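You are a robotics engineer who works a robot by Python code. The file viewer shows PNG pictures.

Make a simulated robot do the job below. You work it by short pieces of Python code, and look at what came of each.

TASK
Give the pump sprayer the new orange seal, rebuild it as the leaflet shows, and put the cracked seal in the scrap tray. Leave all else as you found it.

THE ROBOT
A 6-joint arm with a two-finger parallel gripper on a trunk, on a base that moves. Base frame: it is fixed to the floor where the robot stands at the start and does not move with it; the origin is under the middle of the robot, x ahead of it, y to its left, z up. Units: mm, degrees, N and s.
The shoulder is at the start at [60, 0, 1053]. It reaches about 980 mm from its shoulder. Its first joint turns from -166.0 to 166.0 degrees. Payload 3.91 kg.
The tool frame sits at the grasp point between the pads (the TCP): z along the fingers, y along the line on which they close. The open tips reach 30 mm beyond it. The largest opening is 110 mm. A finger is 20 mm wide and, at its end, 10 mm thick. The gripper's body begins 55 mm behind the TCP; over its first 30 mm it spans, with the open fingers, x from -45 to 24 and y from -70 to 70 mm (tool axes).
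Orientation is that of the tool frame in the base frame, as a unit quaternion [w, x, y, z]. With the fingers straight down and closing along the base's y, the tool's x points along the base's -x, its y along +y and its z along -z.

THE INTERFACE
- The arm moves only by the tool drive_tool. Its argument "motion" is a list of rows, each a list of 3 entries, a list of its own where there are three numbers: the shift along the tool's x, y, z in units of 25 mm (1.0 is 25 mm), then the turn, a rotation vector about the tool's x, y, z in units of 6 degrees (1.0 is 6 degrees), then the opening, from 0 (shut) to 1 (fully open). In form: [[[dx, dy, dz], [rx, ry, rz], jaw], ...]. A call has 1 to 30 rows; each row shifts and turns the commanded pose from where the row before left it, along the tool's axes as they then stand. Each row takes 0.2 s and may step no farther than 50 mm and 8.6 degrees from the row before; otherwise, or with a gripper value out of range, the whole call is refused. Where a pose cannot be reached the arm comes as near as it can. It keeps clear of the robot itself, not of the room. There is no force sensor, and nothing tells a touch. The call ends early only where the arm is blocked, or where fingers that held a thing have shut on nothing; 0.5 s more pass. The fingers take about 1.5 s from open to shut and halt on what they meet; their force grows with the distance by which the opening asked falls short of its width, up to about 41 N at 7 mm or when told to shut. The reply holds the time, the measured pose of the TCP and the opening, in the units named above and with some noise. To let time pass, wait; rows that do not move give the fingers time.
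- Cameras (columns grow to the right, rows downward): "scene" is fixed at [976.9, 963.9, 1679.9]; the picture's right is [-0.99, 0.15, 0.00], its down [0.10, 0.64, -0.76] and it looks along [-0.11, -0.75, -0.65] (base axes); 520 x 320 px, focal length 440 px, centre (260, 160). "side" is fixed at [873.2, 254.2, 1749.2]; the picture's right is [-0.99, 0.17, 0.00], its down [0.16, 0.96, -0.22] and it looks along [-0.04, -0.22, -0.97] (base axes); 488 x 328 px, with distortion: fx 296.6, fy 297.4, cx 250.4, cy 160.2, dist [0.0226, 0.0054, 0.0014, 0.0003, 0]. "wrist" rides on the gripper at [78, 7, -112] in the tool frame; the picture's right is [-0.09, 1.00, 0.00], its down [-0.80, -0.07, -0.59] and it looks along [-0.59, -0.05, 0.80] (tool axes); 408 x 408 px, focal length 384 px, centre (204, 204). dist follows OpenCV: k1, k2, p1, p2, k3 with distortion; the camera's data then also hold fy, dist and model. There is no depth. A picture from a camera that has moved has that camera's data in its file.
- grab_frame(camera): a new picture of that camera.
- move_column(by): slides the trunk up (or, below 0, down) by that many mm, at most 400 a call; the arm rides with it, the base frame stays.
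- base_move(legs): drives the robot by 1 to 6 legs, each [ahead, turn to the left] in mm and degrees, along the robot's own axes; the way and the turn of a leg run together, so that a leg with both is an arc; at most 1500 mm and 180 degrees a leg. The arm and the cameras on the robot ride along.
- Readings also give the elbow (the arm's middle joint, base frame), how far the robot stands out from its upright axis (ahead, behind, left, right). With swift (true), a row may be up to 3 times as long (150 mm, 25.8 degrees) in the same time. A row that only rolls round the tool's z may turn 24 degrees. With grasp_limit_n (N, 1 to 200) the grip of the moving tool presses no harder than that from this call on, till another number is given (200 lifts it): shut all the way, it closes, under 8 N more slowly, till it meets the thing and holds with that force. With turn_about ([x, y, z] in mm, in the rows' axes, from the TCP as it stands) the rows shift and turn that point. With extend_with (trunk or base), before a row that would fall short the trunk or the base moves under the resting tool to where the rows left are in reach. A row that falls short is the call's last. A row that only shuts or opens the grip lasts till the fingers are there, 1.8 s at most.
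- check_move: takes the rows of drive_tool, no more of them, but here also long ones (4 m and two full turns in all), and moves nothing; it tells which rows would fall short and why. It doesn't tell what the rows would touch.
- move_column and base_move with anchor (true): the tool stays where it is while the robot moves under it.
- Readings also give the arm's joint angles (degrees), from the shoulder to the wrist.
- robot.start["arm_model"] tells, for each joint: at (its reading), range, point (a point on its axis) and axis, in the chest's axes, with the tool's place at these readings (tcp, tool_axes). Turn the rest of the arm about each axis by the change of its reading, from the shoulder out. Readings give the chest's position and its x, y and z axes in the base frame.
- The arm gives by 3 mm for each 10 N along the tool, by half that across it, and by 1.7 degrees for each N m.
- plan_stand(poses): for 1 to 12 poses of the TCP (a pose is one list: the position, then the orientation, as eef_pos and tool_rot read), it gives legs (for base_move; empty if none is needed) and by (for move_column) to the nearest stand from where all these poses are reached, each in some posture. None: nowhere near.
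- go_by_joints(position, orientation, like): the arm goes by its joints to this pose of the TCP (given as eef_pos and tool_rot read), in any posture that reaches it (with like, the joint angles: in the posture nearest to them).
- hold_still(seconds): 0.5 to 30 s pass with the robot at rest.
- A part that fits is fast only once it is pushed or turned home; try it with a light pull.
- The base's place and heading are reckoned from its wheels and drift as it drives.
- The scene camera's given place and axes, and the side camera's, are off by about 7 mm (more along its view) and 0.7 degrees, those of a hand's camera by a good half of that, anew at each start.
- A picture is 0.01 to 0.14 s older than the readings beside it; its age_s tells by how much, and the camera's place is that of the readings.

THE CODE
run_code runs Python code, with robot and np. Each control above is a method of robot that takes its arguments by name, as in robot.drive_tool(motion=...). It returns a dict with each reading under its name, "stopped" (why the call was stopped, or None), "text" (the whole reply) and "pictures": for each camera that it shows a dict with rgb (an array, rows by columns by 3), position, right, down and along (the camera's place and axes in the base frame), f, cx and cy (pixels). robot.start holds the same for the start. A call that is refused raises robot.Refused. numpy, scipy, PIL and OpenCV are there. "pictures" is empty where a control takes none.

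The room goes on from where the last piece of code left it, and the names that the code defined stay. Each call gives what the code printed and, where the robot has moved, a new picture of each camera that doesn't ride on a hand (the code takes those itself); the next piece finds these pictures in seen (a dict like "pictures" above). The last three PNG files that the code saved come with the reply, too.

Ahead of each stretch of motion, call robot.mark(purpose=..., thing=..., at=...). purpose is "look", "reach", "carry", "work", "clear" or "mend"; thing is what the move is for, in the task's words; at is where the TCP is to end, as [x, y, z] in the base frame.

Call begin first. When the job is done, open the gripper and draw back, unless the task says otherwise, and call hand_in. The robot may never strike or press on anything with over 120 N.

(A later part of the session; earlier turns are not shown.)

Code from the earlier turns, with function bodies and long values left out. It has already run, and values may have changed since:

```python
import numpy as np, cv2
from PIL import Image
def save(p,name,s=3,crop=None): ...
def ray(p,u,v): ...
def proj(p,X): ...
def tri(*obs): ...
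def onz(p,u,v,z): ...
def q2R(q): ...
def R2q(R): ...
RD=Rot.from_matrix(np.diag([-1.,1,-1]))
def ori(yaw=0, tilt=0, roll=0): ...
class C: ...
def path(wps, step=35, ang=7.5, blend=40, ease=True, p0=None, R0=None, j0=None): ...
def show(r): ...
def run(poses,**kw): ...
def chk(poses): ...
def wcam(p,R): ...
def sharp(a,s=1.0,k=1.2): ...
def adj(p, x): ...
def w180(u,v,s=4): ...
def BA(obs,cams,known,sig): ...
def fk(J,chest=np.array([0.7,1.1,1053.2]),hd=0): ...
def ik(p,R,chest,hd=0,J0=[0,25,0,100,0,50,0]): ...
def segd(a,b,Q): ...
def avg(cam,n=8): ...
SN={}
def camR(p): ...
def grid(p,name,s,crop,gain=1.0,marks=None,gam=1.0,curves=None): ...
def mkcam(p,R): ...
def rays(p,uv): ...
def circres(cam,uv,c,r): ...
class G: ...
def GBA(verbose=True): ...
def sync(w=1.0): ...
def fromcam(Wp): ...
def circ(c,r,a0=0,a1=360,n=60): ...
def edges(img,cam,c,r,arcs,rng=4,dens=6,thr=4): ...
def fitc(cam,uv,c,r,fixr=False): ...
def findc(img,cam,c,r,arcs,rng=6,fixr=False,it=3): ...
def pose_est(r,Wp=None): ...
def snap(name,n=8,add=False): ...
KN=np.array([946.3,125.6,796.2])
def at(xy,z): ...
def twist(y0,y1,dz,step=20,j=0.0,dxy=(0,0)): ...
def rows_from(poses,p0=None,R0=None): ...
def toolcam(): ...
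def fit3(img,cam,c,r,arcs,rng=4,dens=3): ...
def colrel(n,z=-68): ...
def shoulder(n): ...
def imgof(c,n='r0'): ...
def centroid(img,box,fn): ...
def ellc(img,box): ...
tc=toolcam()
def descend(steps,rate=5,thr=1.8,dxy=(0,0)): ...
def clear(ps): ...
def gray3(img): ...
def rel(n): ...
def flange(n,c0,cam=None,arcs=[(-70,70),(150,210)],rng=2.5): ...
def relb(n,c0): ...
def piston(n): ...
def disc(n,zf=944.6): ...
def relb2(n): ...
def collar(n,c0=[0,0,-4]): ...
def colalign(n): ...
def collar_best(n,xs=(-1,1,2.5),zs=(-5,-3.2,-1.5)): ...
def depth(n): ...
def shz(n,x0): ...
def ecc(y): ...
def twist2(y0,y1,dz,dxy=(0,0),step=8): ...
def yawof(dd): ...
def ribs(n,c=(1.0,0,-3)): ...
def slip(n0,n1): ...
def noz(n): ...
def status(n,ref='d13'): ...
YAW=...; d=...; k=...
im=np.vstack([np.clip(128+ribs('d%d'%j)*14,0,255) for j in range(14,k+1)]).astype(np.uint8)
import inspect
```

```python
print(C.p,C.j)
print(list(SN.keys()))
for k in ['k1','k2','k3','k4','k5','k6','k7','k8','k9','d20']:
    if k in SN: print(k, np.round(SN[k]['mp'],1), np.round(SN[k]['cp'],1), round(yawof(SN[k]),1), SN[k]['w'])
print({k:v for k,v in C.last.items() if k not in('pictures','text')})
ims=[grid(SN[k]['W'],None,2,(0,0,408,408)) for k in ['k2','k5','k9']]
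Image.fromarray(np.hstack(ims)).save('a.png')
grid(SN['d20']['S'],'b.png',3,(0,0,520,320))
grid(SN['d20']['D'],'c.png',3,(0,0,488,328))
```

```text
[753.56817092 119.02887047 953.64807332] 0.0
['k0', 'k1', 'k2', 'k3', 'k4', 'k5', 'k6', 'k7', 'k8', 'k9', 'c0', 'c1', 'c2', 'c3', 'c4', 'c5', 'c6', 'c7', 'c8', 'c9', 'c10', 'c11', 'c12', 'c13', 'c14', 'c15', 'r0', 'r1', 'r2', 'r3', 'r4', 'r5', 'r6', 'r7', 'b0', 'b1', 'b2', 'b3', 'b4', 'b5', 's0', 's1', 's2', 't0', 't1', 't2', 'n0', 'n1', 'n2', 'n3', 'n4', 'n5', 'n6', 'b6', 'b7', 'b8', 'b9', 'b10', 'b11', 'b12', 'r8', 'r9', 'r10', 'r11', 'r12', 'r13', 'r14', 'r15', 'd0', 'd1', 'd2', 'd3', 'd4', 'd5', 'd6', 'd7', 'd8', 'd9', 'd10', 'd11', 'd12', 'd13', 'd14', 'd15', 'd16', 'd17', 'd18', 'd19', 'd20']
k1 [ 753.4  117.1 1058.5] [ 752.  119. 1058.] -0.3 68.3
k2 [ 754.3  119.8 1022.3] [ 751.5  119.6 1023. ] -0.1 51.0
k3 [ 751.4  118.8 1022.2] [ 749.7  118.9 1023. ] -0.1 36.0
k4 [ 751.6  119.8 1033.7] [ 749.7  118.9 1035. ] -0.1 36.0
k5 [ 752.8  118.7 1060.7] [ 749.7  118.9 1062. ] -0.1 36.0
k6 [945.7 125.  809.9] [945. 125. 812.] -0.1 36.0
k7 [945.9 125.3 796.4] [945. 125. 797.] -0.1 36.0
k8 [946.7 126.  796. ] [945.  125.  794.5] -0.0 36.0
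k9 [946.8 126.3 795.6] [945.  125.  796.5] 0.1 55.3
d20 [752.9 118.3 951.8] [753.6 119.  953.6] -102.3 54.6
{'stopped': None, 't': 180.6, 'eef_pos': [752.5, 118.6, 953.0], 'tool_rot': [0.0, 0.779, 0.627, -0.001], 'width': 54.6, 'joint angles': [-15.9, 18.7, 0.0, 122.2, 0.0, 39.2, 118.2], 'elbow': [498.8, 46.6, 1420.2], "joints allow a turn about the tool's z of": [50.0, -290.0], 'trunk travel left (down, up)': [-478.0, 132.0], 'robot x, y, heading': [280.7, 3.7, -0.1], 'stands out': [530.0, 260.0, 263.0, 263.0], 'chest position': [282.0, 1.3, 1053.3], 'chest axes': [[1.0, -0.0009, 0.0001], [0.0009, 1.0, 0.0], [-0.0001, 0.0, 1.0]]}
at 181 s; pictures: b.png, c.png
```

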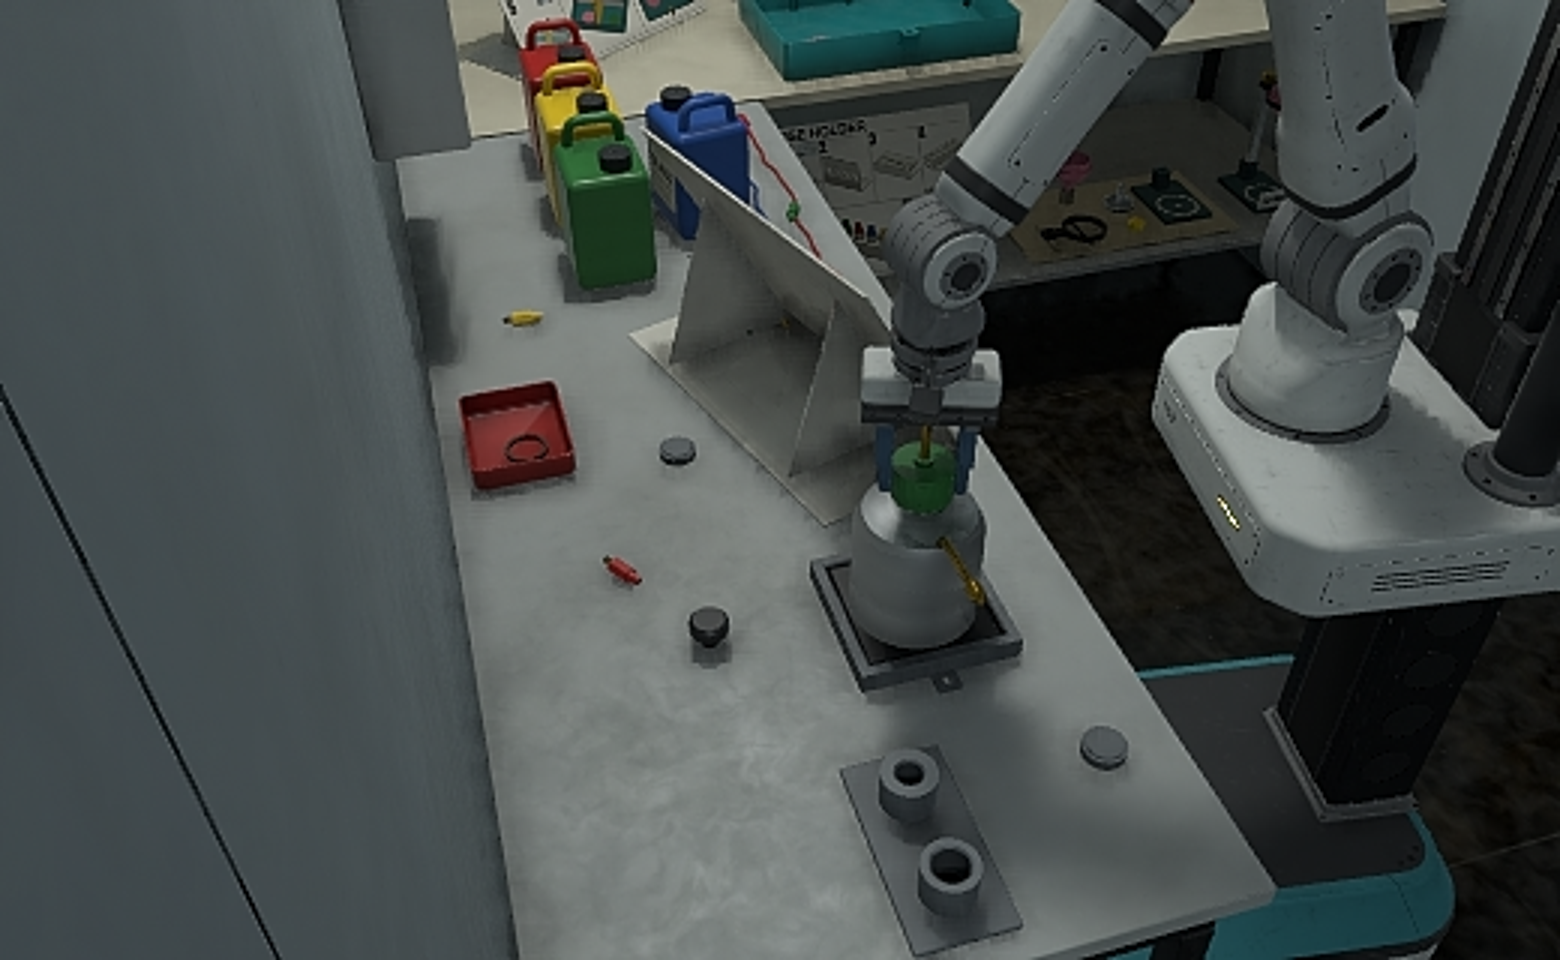

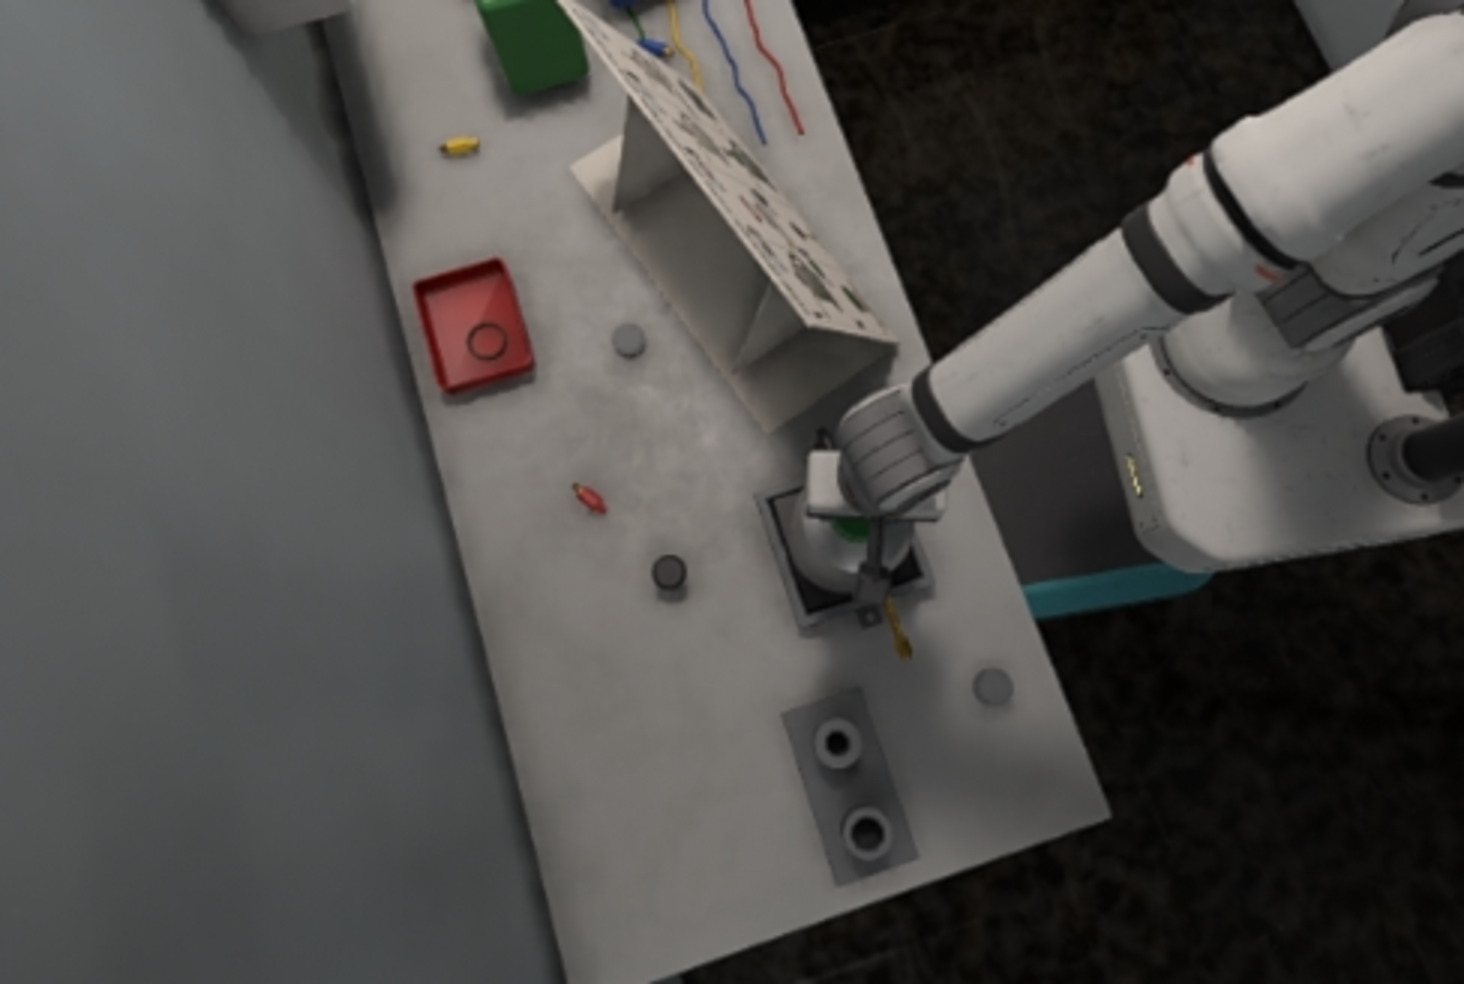

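```python
ims=[grid(SN[k]['W'],None,1,(0,0,408,408)) for k in ['k1','k2','k3','k4','k5','k9']]
Image.fromarray(np.vstack([np.hstack(ims[:3]),np.hstack(ims[3:])])).save('a.png')
print(KN)
```

```text
[946.3 125.6 796.2]
at 181 s; pictures: a.png
```

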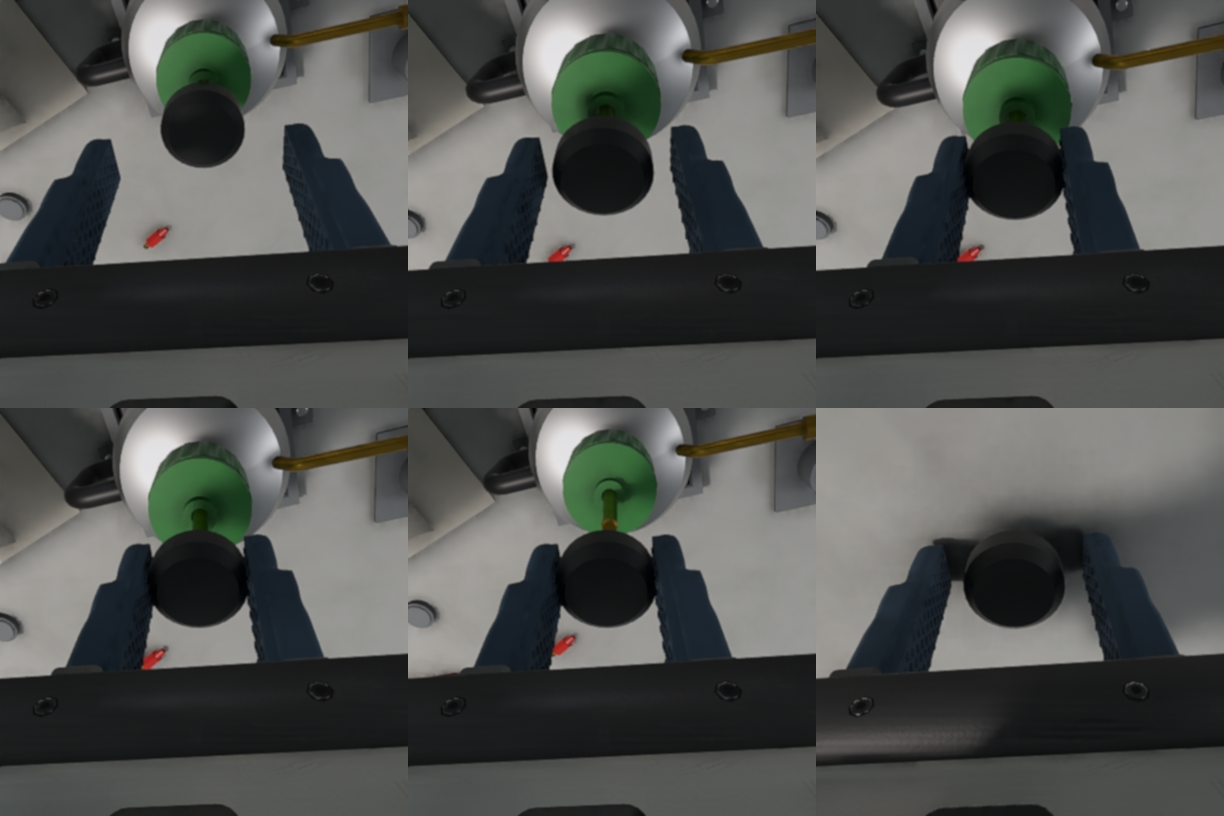

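```python
p0=C.p.copy()
ps=path([(at(p0,1062),ori(-78),0.6),(at([946.0,125.6],1040),ori(-38),0.5),(at([946.0,125.6],850),ori(0),0.5),(at([946.0,125.6],797),ori(0),0.48)],step=38,ang=8,blend=30,j0=0.64)
for p,R,j in ps: print(p.round(0),round(yawof({'mR':R})),round(j,2))
chk([(p0,C.R,0.64)]+ps)
```

```text
[754. 119. 970.] -100 0.63
[ 754.  119. 1003.] -92 0.62
[ 754.  119. 1035.] -84 0.61
[ 765.  119. 1056.] -77 0.6
[ 798.  121. 1057.] -69 0.58
[ 835.  122. 1053.] -61 0.56
[ 871.  123. 1049.] -53 0.54
[ 908.  124. 1044.] -46 0.52
[ 938.  125. 1033.] -38 0.5
[ 946.  126. 1001.] -30 0.5
[946. 126. 964.] -23 0.5
[946. 126. 927.] -15 0.5
[946. 126. 890.] -8 0.5
[946. 126. 853.] -1 0.5
[946. 126. 816.] 0 0.49
[946. 126. 797.] 0 0.48
17 every row is in reach
at 181 s; pictures: scene, side
```

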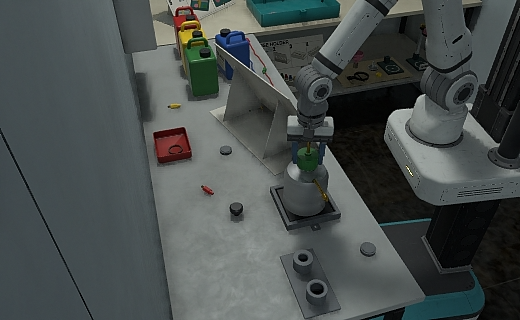

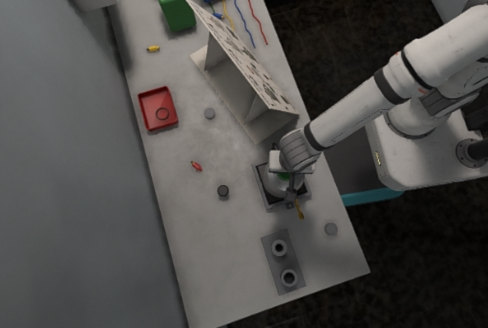

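```python
p0=C.p.copy()
robot.mark(purpose='clear',thing='green collar',at=[float(p0[0]),float(p0[1]),1035.0])
ps=path([(at(p0,1066),ori(-76),0.6),(at([946.0,125.6],1010),ori(-34),0.5),(at([946.0,125.6],845),ori(0),0.5),(at([946.0,125.6],797),ori(0),0.48)],step=38,ang=8,blend=60,j0=0.64)
for p,R,j in ps: print(p.round(0),round(yawof({'mR':R})),round(j,2))
run([(p0,C.R,0.64)])
robot.mark(purpose='reach',thing='black grip of the pump sprayer',at=[946.5,126.0,796.2])
run(ps)
d=snap('g0')
for k in ['k9','g0']:
    dd=SN[k]; c,r,e,uv=findc(dd['W']['rgb'],dd['cam'],[946.5,126,786.6],18.3,[(-50,50)],5,fixr=True); print(k,c.round(2),e,(c-dd['mp']).round(2))
grid(d['W'],'a.png',3,(0,0,408,408),gain=1.5,curves=[uv])
```

```text
[754. 119. 969.] -100 0.63
[ 754.  119. 1000.] -93 0.62
[ 755.  119. 1028.] -85 0.61
[ 765.  119. 1046.] -77 0.6
[ 786.  120. 1054.] -70 0.58
[ 818.  121. 1047.] -62 0.57
[ 853.  122. 1037.] -54 0.55
[ 888.  124. 1027.] -47 0.53
[ 917.  125. 1013.] -39 0.51
[937. 125. 991.] -31 0.5
[946. 126. 960.] -24 0.5
[946. 126. 924.] -16 0.5
[946. 126. 888.] -9 0.5
[946. 126. 851.] -1 0.5
[946. 126. 815.] 0 0.49
[946. 126. 797.] 0 0.48
t 181.1 pos [753.6, 119.5, 952.9] err [ 0.   0.5 -0.7] rot err(base) [0.02 0.16 0.35] w 71.1 J [-15.9, 18.7, 0.0, 122.0, 0.0, 39.4, 119.5] stopped None
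t 184.9 pos [944.1, 124.5, 793.8] err [-1.9 -1.1 -3.2] rot err(base) [-0.11 -0.11 -0.23] w 52.7 J [-11.5, 54.2, 0.0, 85.6, -0.2, 40.1, 11.8] stopped None
est [944.53 125.11 793.32] err [-1.47 -0.49 -3.68] [-0.09 -0.11 -0.16]
k9 [947.17 126.59 786.6 ] 0.45553282863225253 [ 0.37  0.26 -9.03]
g0 [947.19 126.24 786.6 ] 0.494953450045069 [ 2.65  1.13 -6.72]
at 185 s; pictures: scene, side, a.png
```

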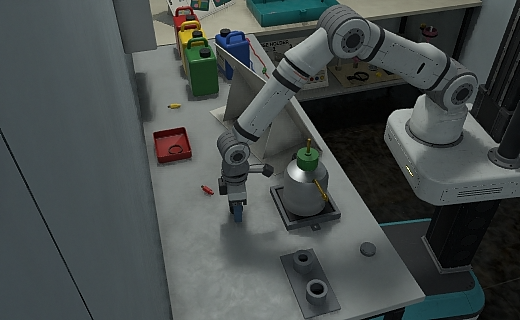

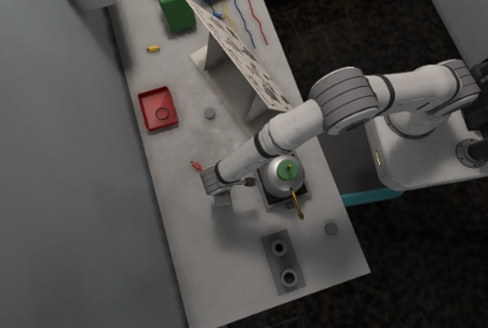

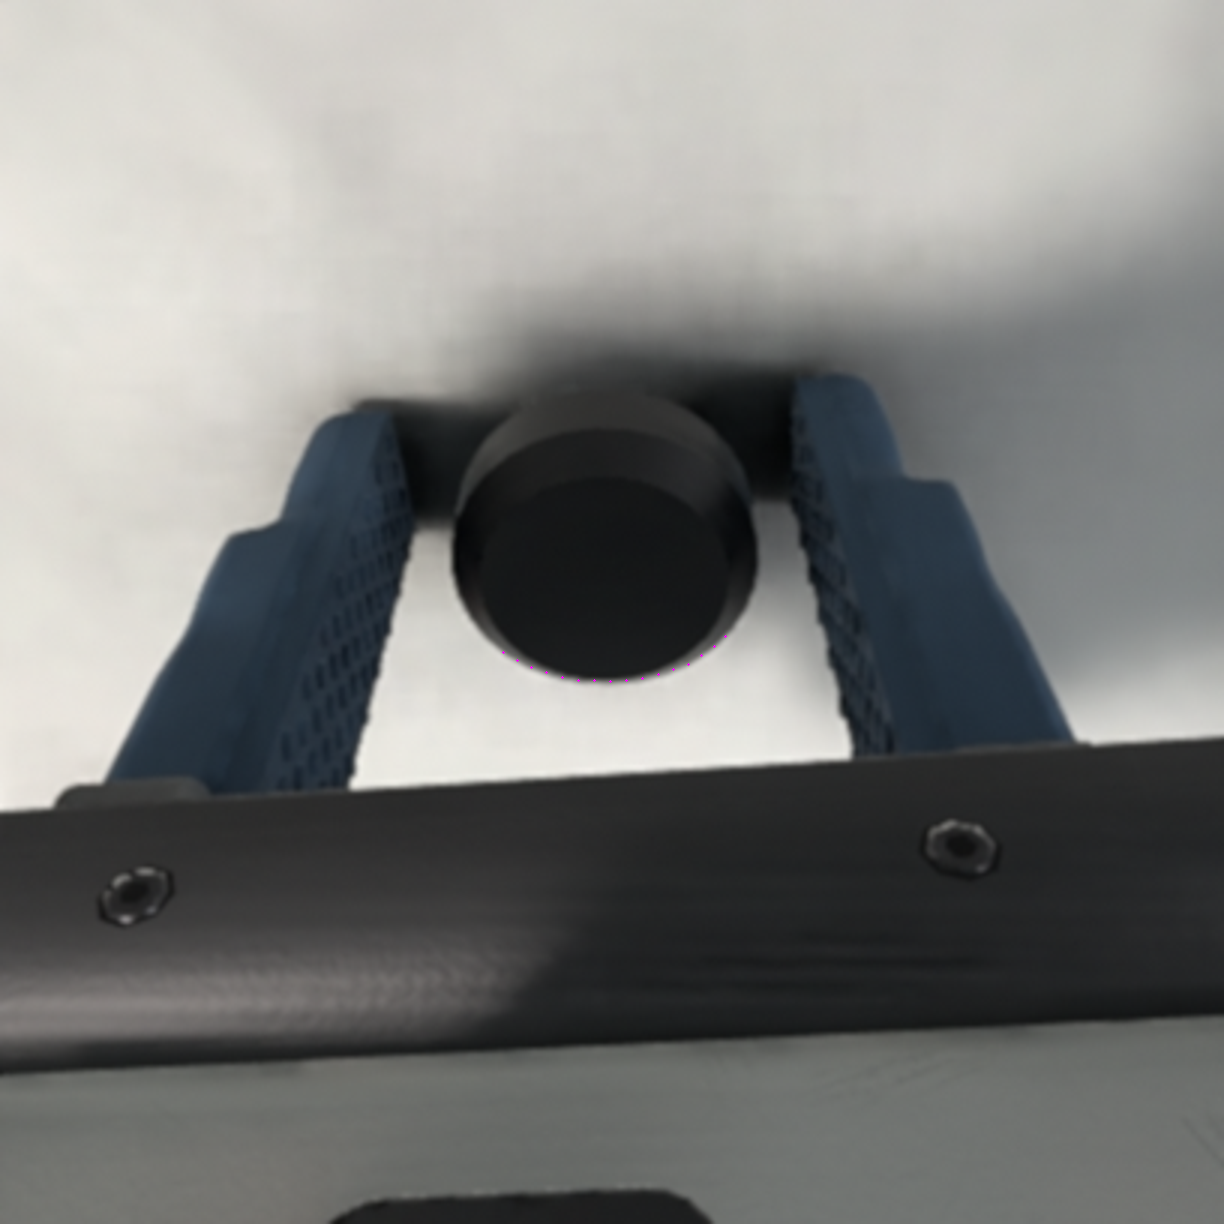

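```python
p1=C.p+[2.2,1.0,1.5]
run([(p1,C.R,0.42),(p1,C.R,0.0)],grasp_limit_n=200)
d=snap('g1')
for k in ['k3','k5','k7','k9','g1']:
    dd=SN[k]; z=dd['mp'][2]-9.5 if k in('k3','k5') else 786.6
    c,r,e,uv=findc(dd['W']['rgb'],dd['cam'],[dd['mp'][0],dd['mp'][1],z],18.3,[(-50,50)],5,fixr=True); print(k,c.round(2),e,(c-dd['mp']).round(2))
grid(d['W'],'a.png',3,(0,0,408,408),gain=1.5,curves=[uv])
ax=[752.7,118.5]
def cur(cam): return [proj(cam,circ(at(ax,949.5),27.05,n=24)),proj(cam,circ(at(ax,996),3.5,n=8))]
Image.fromarray(np.hstack([grid(d['S'],None,8,(275,125,345,235),gain=1.6,curves=cur(G.cs['S'])),grid(d['D'],None,8,(250,125,325,235),gain=1.6,curves=cur(G.cs['D']))])).save('b.png')
```

```text
t 185.9 pos [947.7, 125.5, 793.6] err [-0.5 -1.1 -4.9] rot err(base) [-0.11 -0.11 -0.23] w 36.4 J [-11.7, 54.4, 0.0, 84.9, -0.1, 40.6, 11.9] stopped None
est [947.26 126.35 794.45] err [-0.94 -0.25 -4.05] [-0.06 -0.1  -0.15]
k3 [ 751.75  118.8  1012.69] 0.1870008355745744 [ 0.38  0.04 -9.5 ]
k5 [ 753.14  118.72 1051.21] 0.20504335121782594 [ 0.33  0.06 -9.5 ]
k7 [946.47 125.58 786.6 ] 0.49841916212753845 [ 0.57  0.31 -9.81]
k9 [947.17 126.58 786.6 ] 0.45333445055503724 [ 0.37  0.26 -9.03]
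g1 [946.85 126.41 786.6 ] 0.49946169177991945 [-0.41  0.07 -7.85]
at 186 s; pictures: scene, side, a.png, b.png
```

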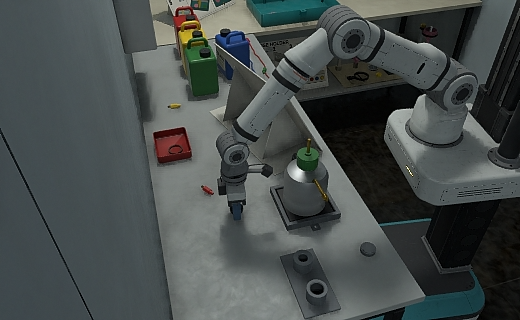

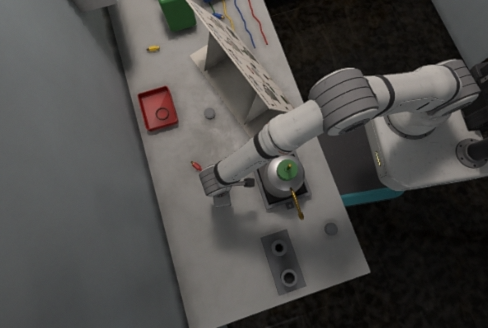

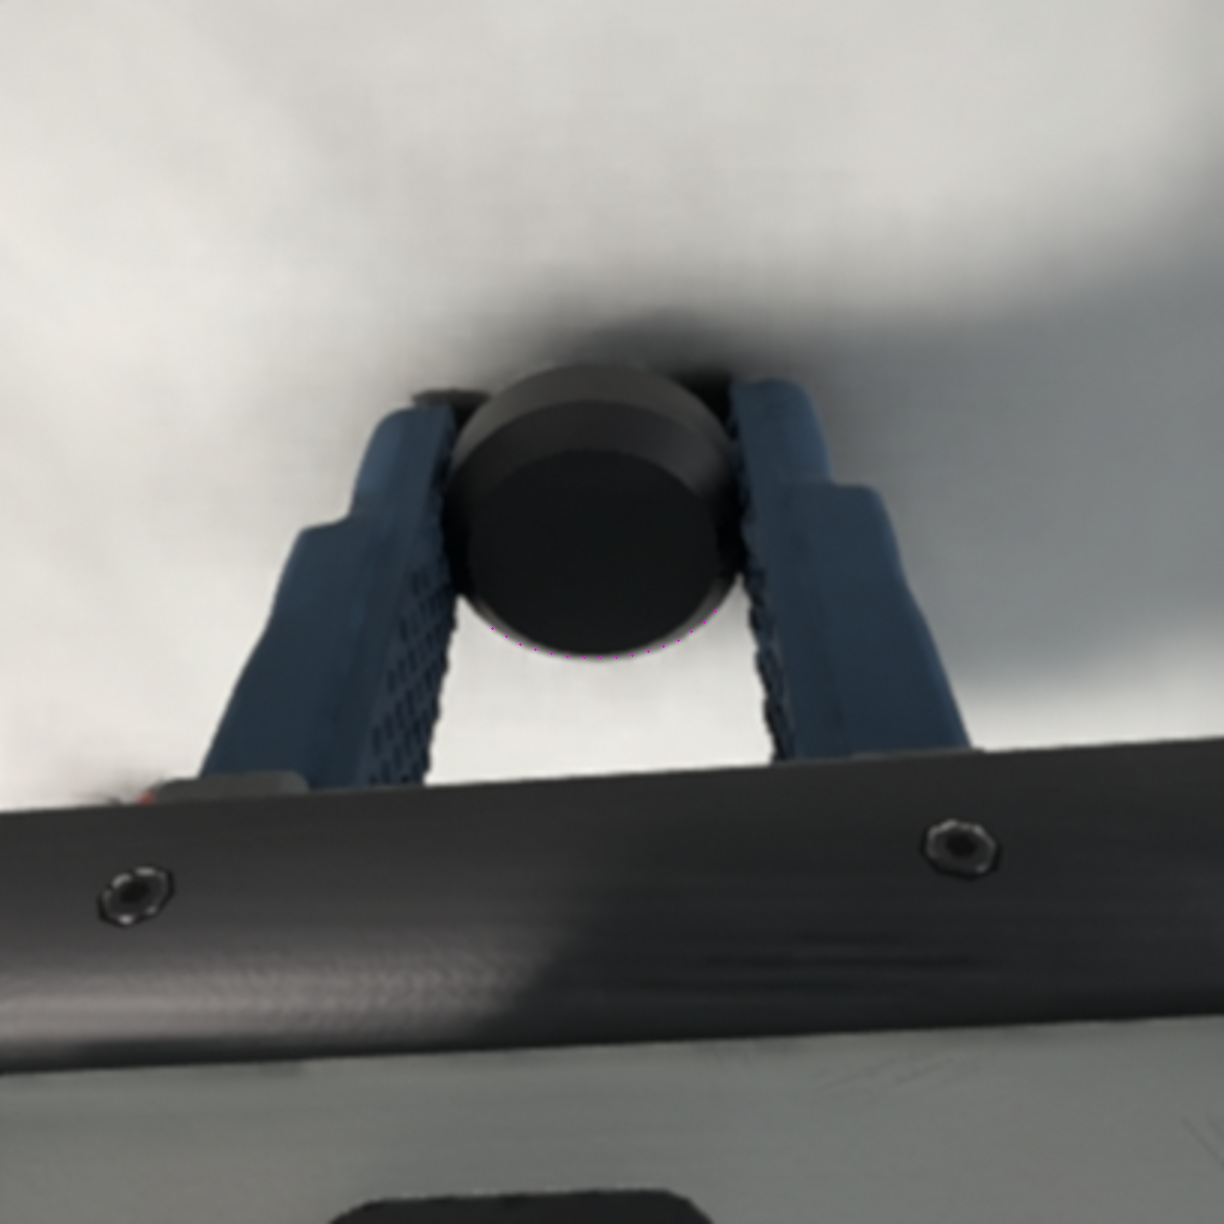

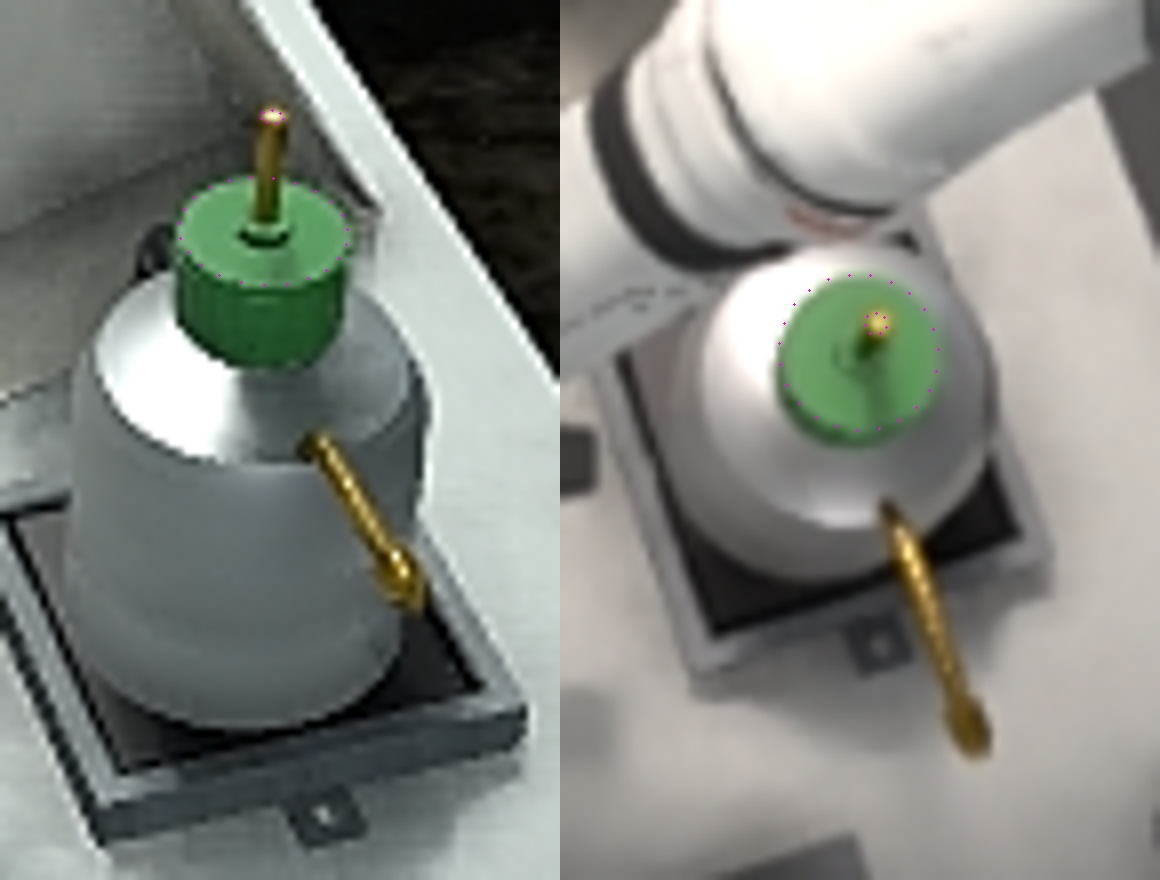

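```python
robot.mark(purpose='carry',thing='black grip onto the rod',at=[753.0,118.5,1031.0])
p0=C.p.copy()
ps=path([(at(p0,900),),(at([880,123],1066),),(at([753.0,118.8],1063),)],step=36,blend=70)
for p,R,j in ps: print(p.round(0))
run(ps)
d=snap('g2')
for k in ['k5','g2']:
    dd=SN[k]
    c,r,e,uv=findc(dd['W']['rgb'],dd['cam'],[752.5,118.5,949.5],27.05,[(25,100),(-100,-25)],4,fixr=True); print(k,'collar',c.round(2),e,(c-dd['mp']).round(2))
Image.fromarray(np.hstack([grid(SN[k]['W'],None,5,(135,10,270,230),gain=1.6,curves=[proj(SN[k]['cam'],circ(at(ax,949.5),27.05,n=40)),proj(SN[k]['cam'],circ(at(ax,996),3.5,n=12))]) for k in ['k5','g2']])).save('a.png')
```

```text
[948. 127. 816.]
[948. 127. 852.]
[945. 126. 887.]
[938. 126. 922.]
[925. 125. 956.]
[912. 125. 989.]
[ 897.  124. 1021.]
[ 874.  123. 1048.]
[ 842.  122. 1062.]
[ 806.  121. 1064.]
[ 771.  119. 1063.]
[ 753.  119. 1063.]
t 188.8 pos [753.6, 119.6, 1062.0] err [ 0.6  0.8 -1. ] rot err(base) [ 0.    0.11 -0.23] w 36.4 J [-15.9, 9.1, 0.0, 114.9, 0.1, 56.2, 16.0] stopped None
est [ 753.5   119.81 1061.75] err [ 0.5   1.01 -1.25] [ 0.03  0.23 -0.17]
k5 collar [753.15 118.8  949.5 ] 0.850950700857678 [   0.35    0.13 -111.21]
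g2 collar [753.56 119.45 949.5 ] 0.6711043024971528 [ 6.0000e-02 -3.6000e-01 -1.1225e+02]
at 189 s; pictures: scene, side, a.png
```

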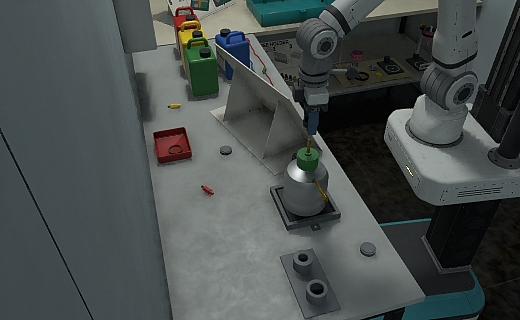

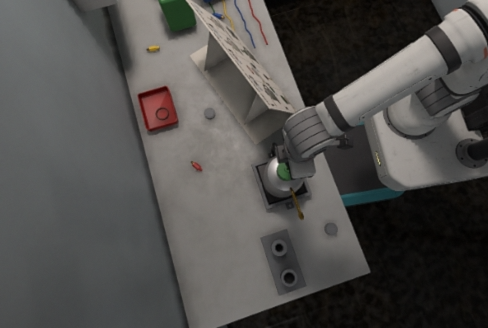

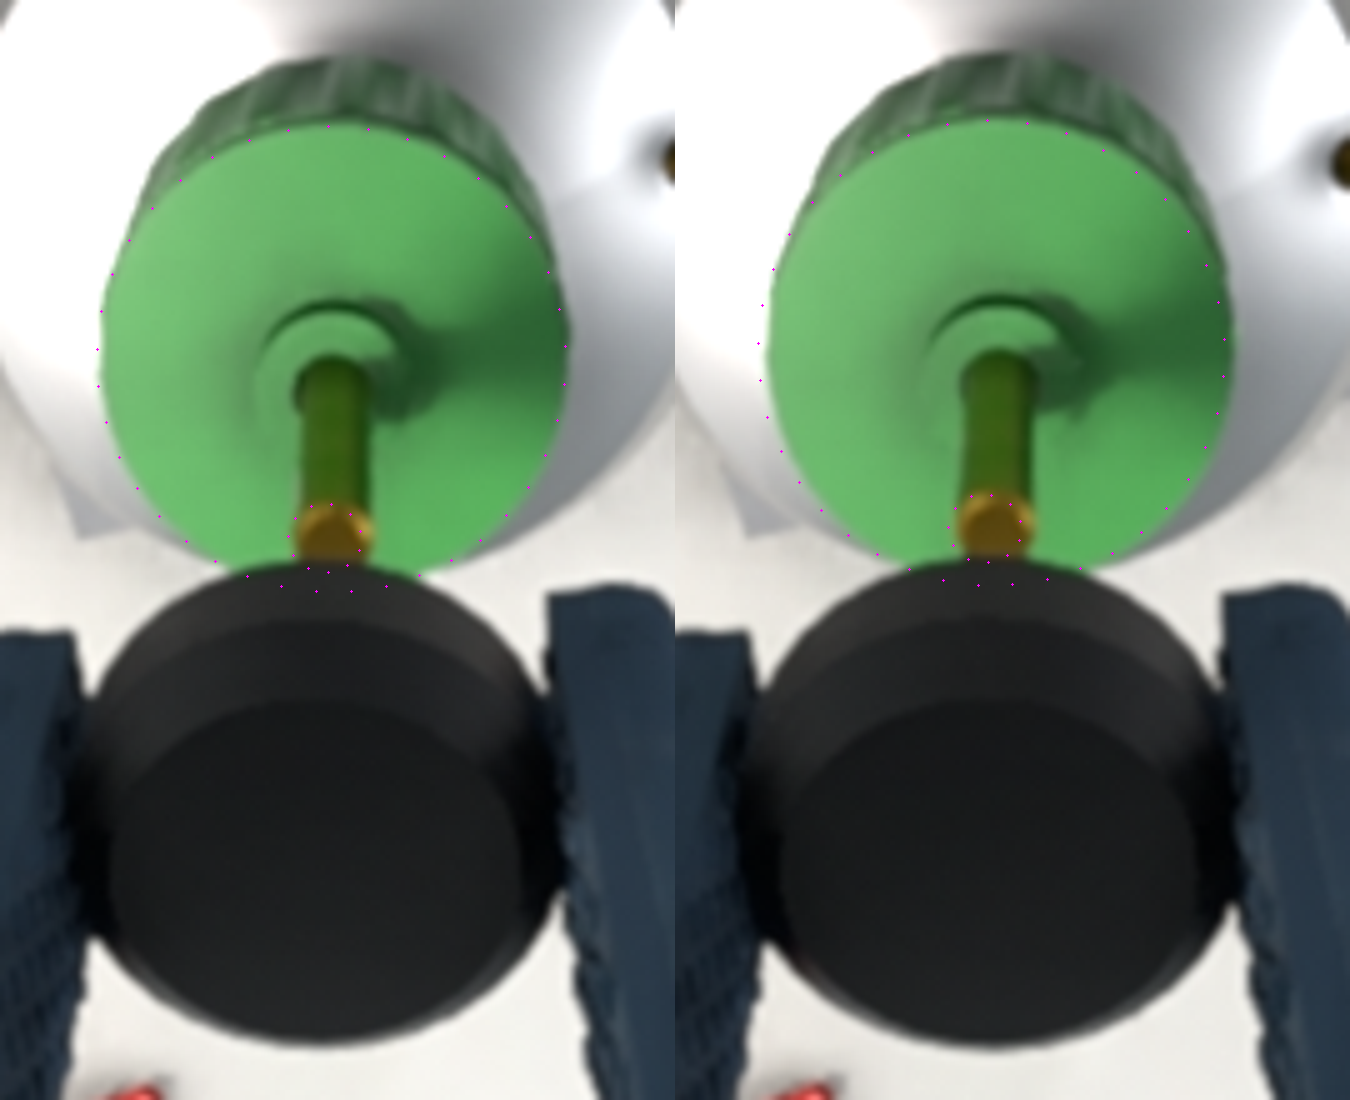

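```python
for k,uvv in [('k5',(202,117.5)),('g2',(199.2,115.4))]:
    dd=SN[k]; o,v=ray(dd['cam'],*uvv); X=o+v*(996-o[2])/v[2]
    loc=(RD*dd['mR'].inv()).apply(X-dd['mp'])
    print(k,X.round(2),'in TCP frame',loc.round(2))
    zz=-9.5 if k=='k5' else -8.0
    c,r,e,uv=findc(dd['W']['rgb'],tc,[0,0,zz],18.3,[(-50,50)],5,fixr=True); print('  grip',c.round(2),e)
    c3,e,uv=fit3(dd['W']['rgb'],tc,[0,0,949.5-dd['mp'][2]],27.05,[(35,110),(-110,-35),(150,210)],3); print('  collar3',c3.round(2),e)
Image.fromarray(np.hstack([grid(SN[k]['S'],None,10,(290,100,335,180),gain=1.8) for k in ['k3','k5','g2']])).save('a.png')
```

```text
k5 [752.64 119.49 996.  ] in TCP frame [  0.08   1.01 -64.71]
  grip [ 0.67  0.02 -9.5 ] 0.228463519888358
  collar3 [  -0.2     0.69 -110.49] 0.15320139689030082
g2 [752.59 119.58 996.  ] in TCP frame [ -0.64  -0.27 -65.75]
  grip [-0.28 -0.03 -8.  ] 0.25007915979153283
  collar3 [  -0.63   -0.29 -111.43] 0.13784868555597202
at 189 s; pictures: a.png
```

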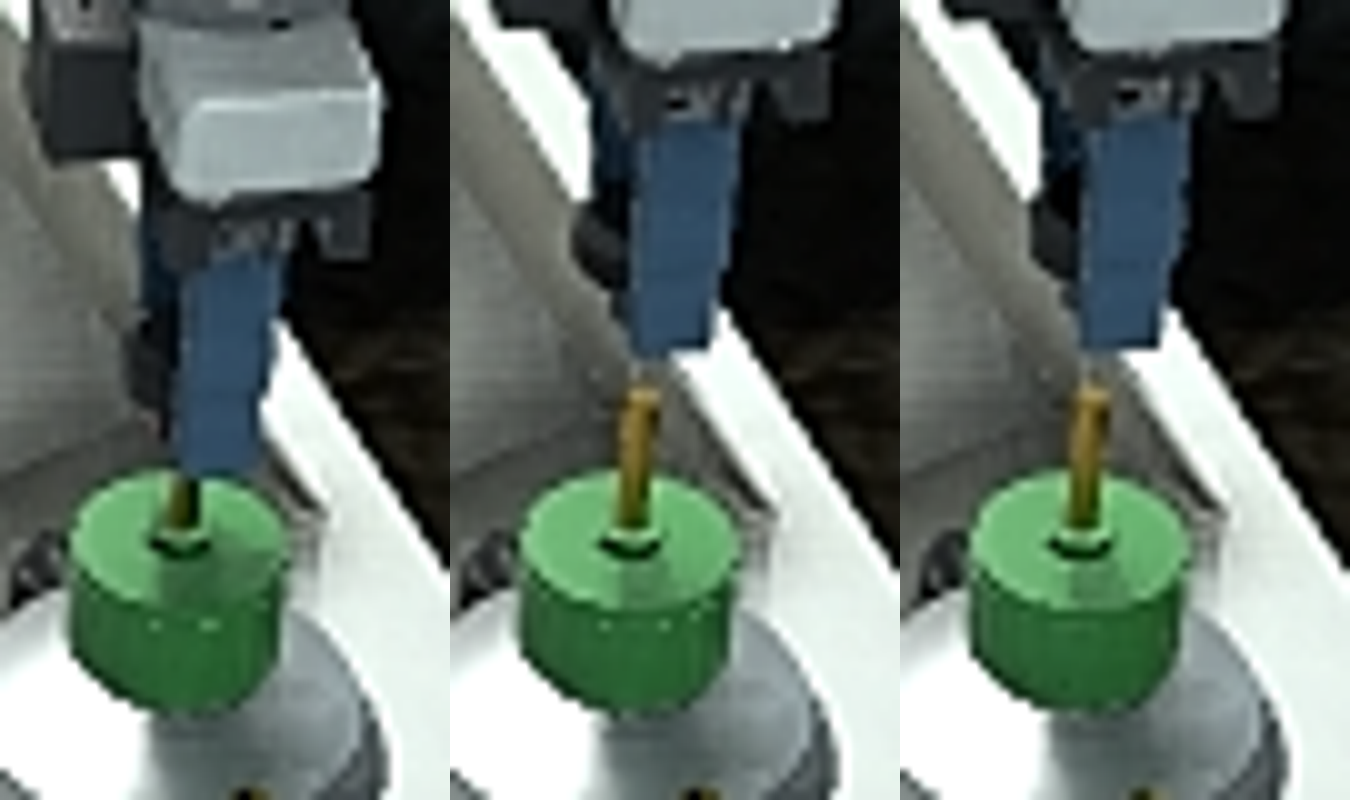

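```python
run(path([(C.p+[-0.3,-0.25,-27.5],)],step=14))
d=snap('g3')
def meas(k):
    dd=SN[k]
    c3,e,uv=fit3(dd['W']['rgb'],tc,[0,0,950.2-dd['mp'][2]],27.05,[(70,110),(-110,-70),(150,210)],3)
    zz=-9.5 if k[0]=='k' else -8.0
    c,r,e2,uv2=findc(dd['W']['rgb'],tc,[0,0,zz],18.3,[(-50,50)],5,fixr=True)
    print(k,'collar',c3.round(2),round(e,2),'grip',c.round(2),round(e2,2),'mp',dd['mp'].round(1))
    return uv,uv2
for k in ['k3','k4','g2','g3']: uv,uv2=meas(k)
grid(d['W'],'a.png',5,(110,10,290,230),gain=1.6,curves=[uv,uv2])
```

```text
t 189.7 pos [753.1, 118.6, 1032.4] err [ 0.4  0.  -3.1] rot err(base) [ 0.    0.11 -0.23] w 36.4 J [-15.9, 11.1, 0.0, 117.3, 0.1, 51.8, 16.0] stopped None
est [ 752.62  119.42 1032.91] err [-0.08  0.87 -2.59] [ 0.01  0.22 -0.18]
k3 collar [  1.31   0.44 -72.45] 0.13 grip [ 0.67  0.01 -9.5 ] 0.21 mp [ 751.4  118.8 1022.2]
k4 collar [  0.94  -0.16 -83.9 ] 0.09 grip [ 0.67  0.02 -9.5 ] 0.22 mp [ 751.6  119.8 1033.7]
g2 collar [  -0.59   -0.31 -111.69] 0.12 grip [-0.28 -0.03 -8.  ] 0.25 mp [ 753.5  119.8 1061.8]
g3 collar [ -0.23  -0.32 -82.9 ] 0.1 grip [-0.28 -0.03 -8.  ] 0.23 mp [ 752.6  119.4 1032.9]
at 190 s; pictures: scene, side, a.png
```

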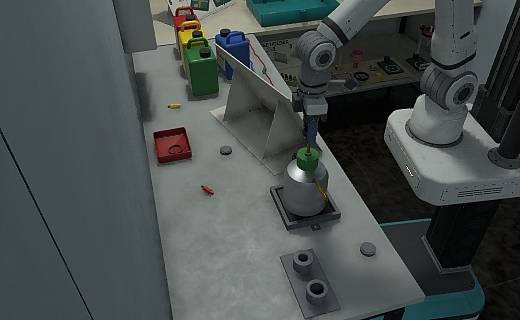

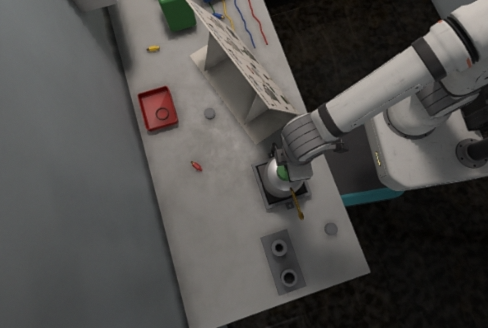

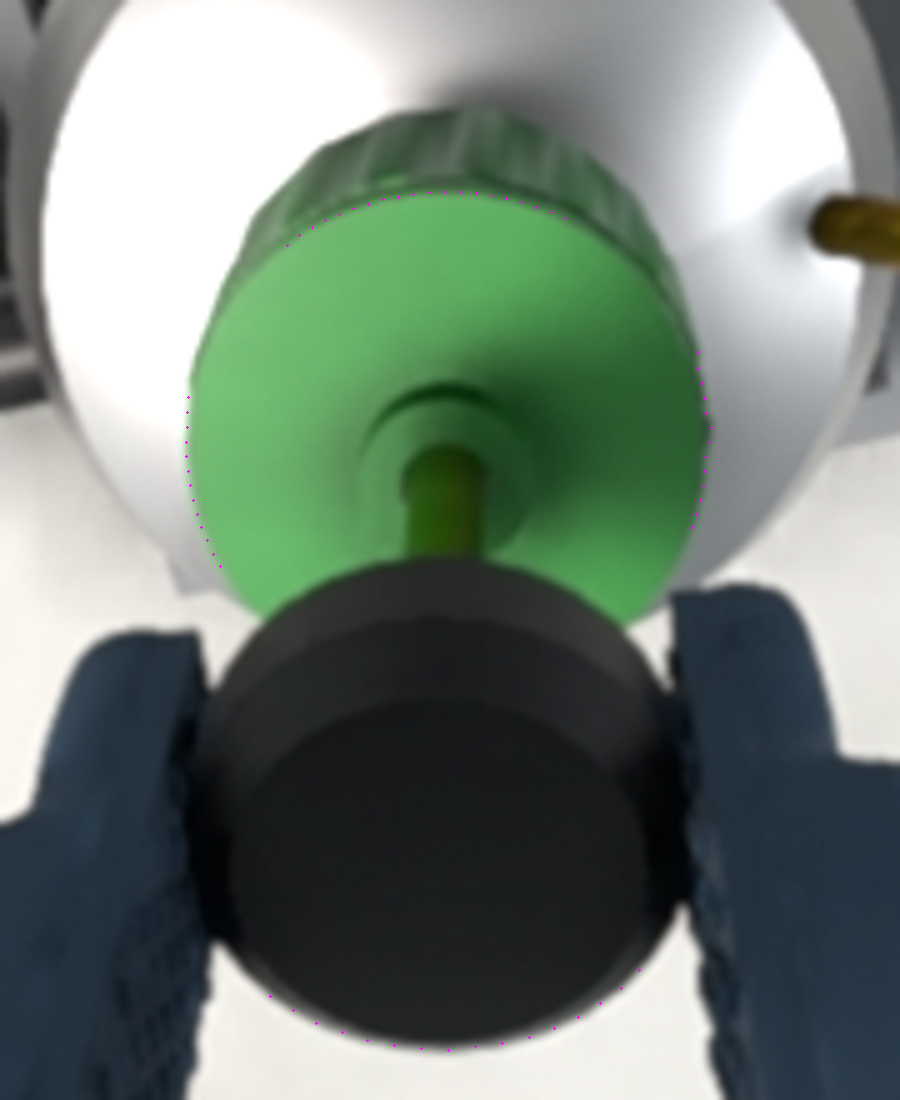

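```python
robot.mark(purpose='work',thing='click the grip onto the rod',at=[752.7,119.2,1020.7])
ZG=C.p[2]
run(path([(C.p+[0.2,-0.2,-13],)],step=4,ease=False))
d=snap('g4'); uv,uv2=meas('g4'); print('cmd travel',C.p[2]-ZG)
Image.fromarray(np.hstack([grid(SN[k]['W'],None,4,(110,10,290,230),gain=1.6) for k in ['k3','g4']])).save('a.png')
```

```text
t 190.9 pos [753.0, 117.4, 1021.0] err [ 0.1 -0.9 -1.5] rot err(base) [ 0.23  0.23 -0.23] w 36.4 J [-15.6, 12.1, 0.0, 118.2, 0.4, 49.8, 15.5] stopped None
est [ 753.2   117.73 1020.47] err [ 0.3  -0.62 -2.03] [ 0.21  0.22 -0.17]
g4 collar [ -0.75   0.94 -71.32] 0.1 grip [-0.27 -0.02 -8.  ] 0.26 mp [ 753.2  117.7 1020.5]
cmd travel -13.0
at 191 s; pictures: scene, side, a.png
```

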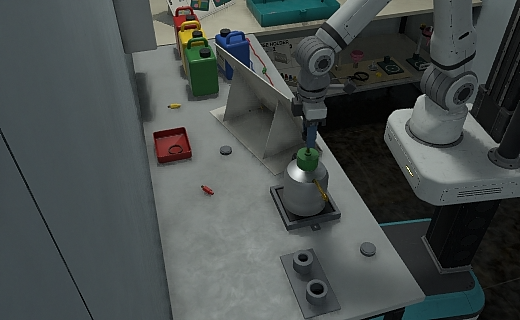

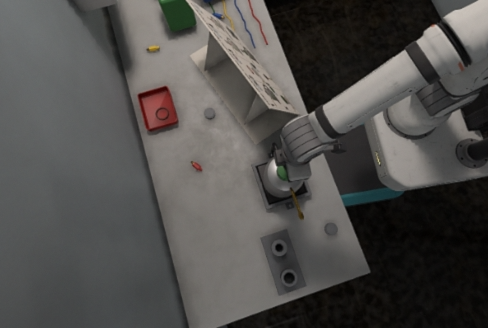

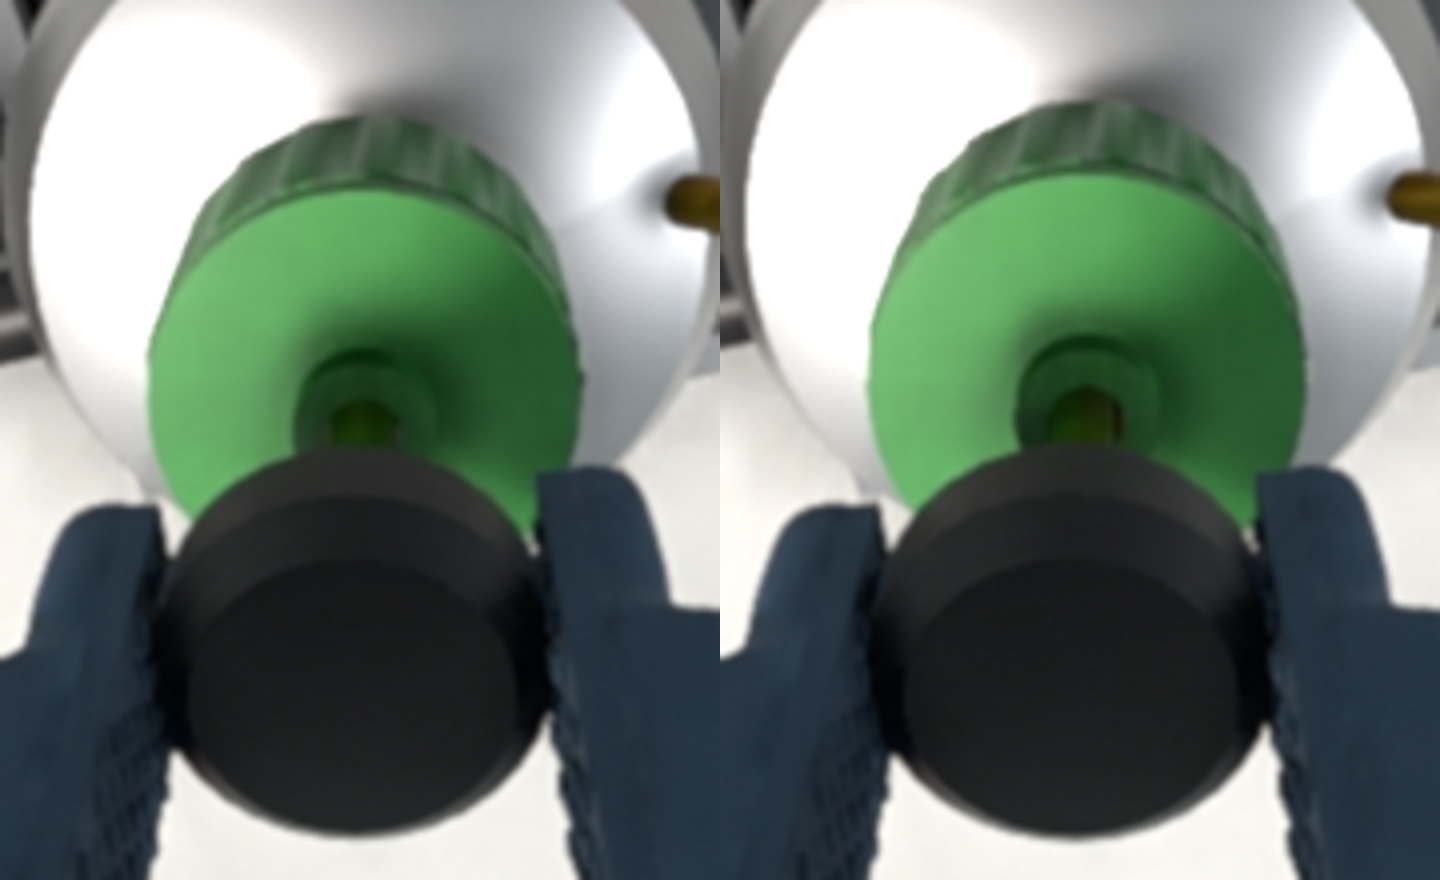

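```python
run(path([(C.p+[-0.3,0.7,-6.5],)],step=2.2,ease=False))
d=snap('g5'); uv,uv2=meas('g5'); print('cmd travel',C.p[2]-ZG)
Image.fromarray(np.hstack([grid(SN[k]['W'],None,4,(110,10,290,230),gain=1.6) for k in ['g4','g5']])).save('a.png')
```

```text
t 191.6 pos [753.8, 118.1, 1021.0] err [ 1.2 -1.   5. ] rot err(base) [ 0.   -0.11 -0.11] w 36.4 J [-15.9, 12.3, 0.0, 118.2, 0.0, 49.5, 16.1] stopped None
est [ 753.21  118.8  1019.82] err [ 0.61 -0.25  3.82] [ 0.02 -0.07 -0.17]
g5 collar [ -0.35  -0.14 -70.78] 0.11 grip [-0.27 -0.02 -8.  ] 0.23 mp [ 753.2  118.8 1019.8]
cmd travel -19.5
at 192 s; pictures: scene, side, a.png
```

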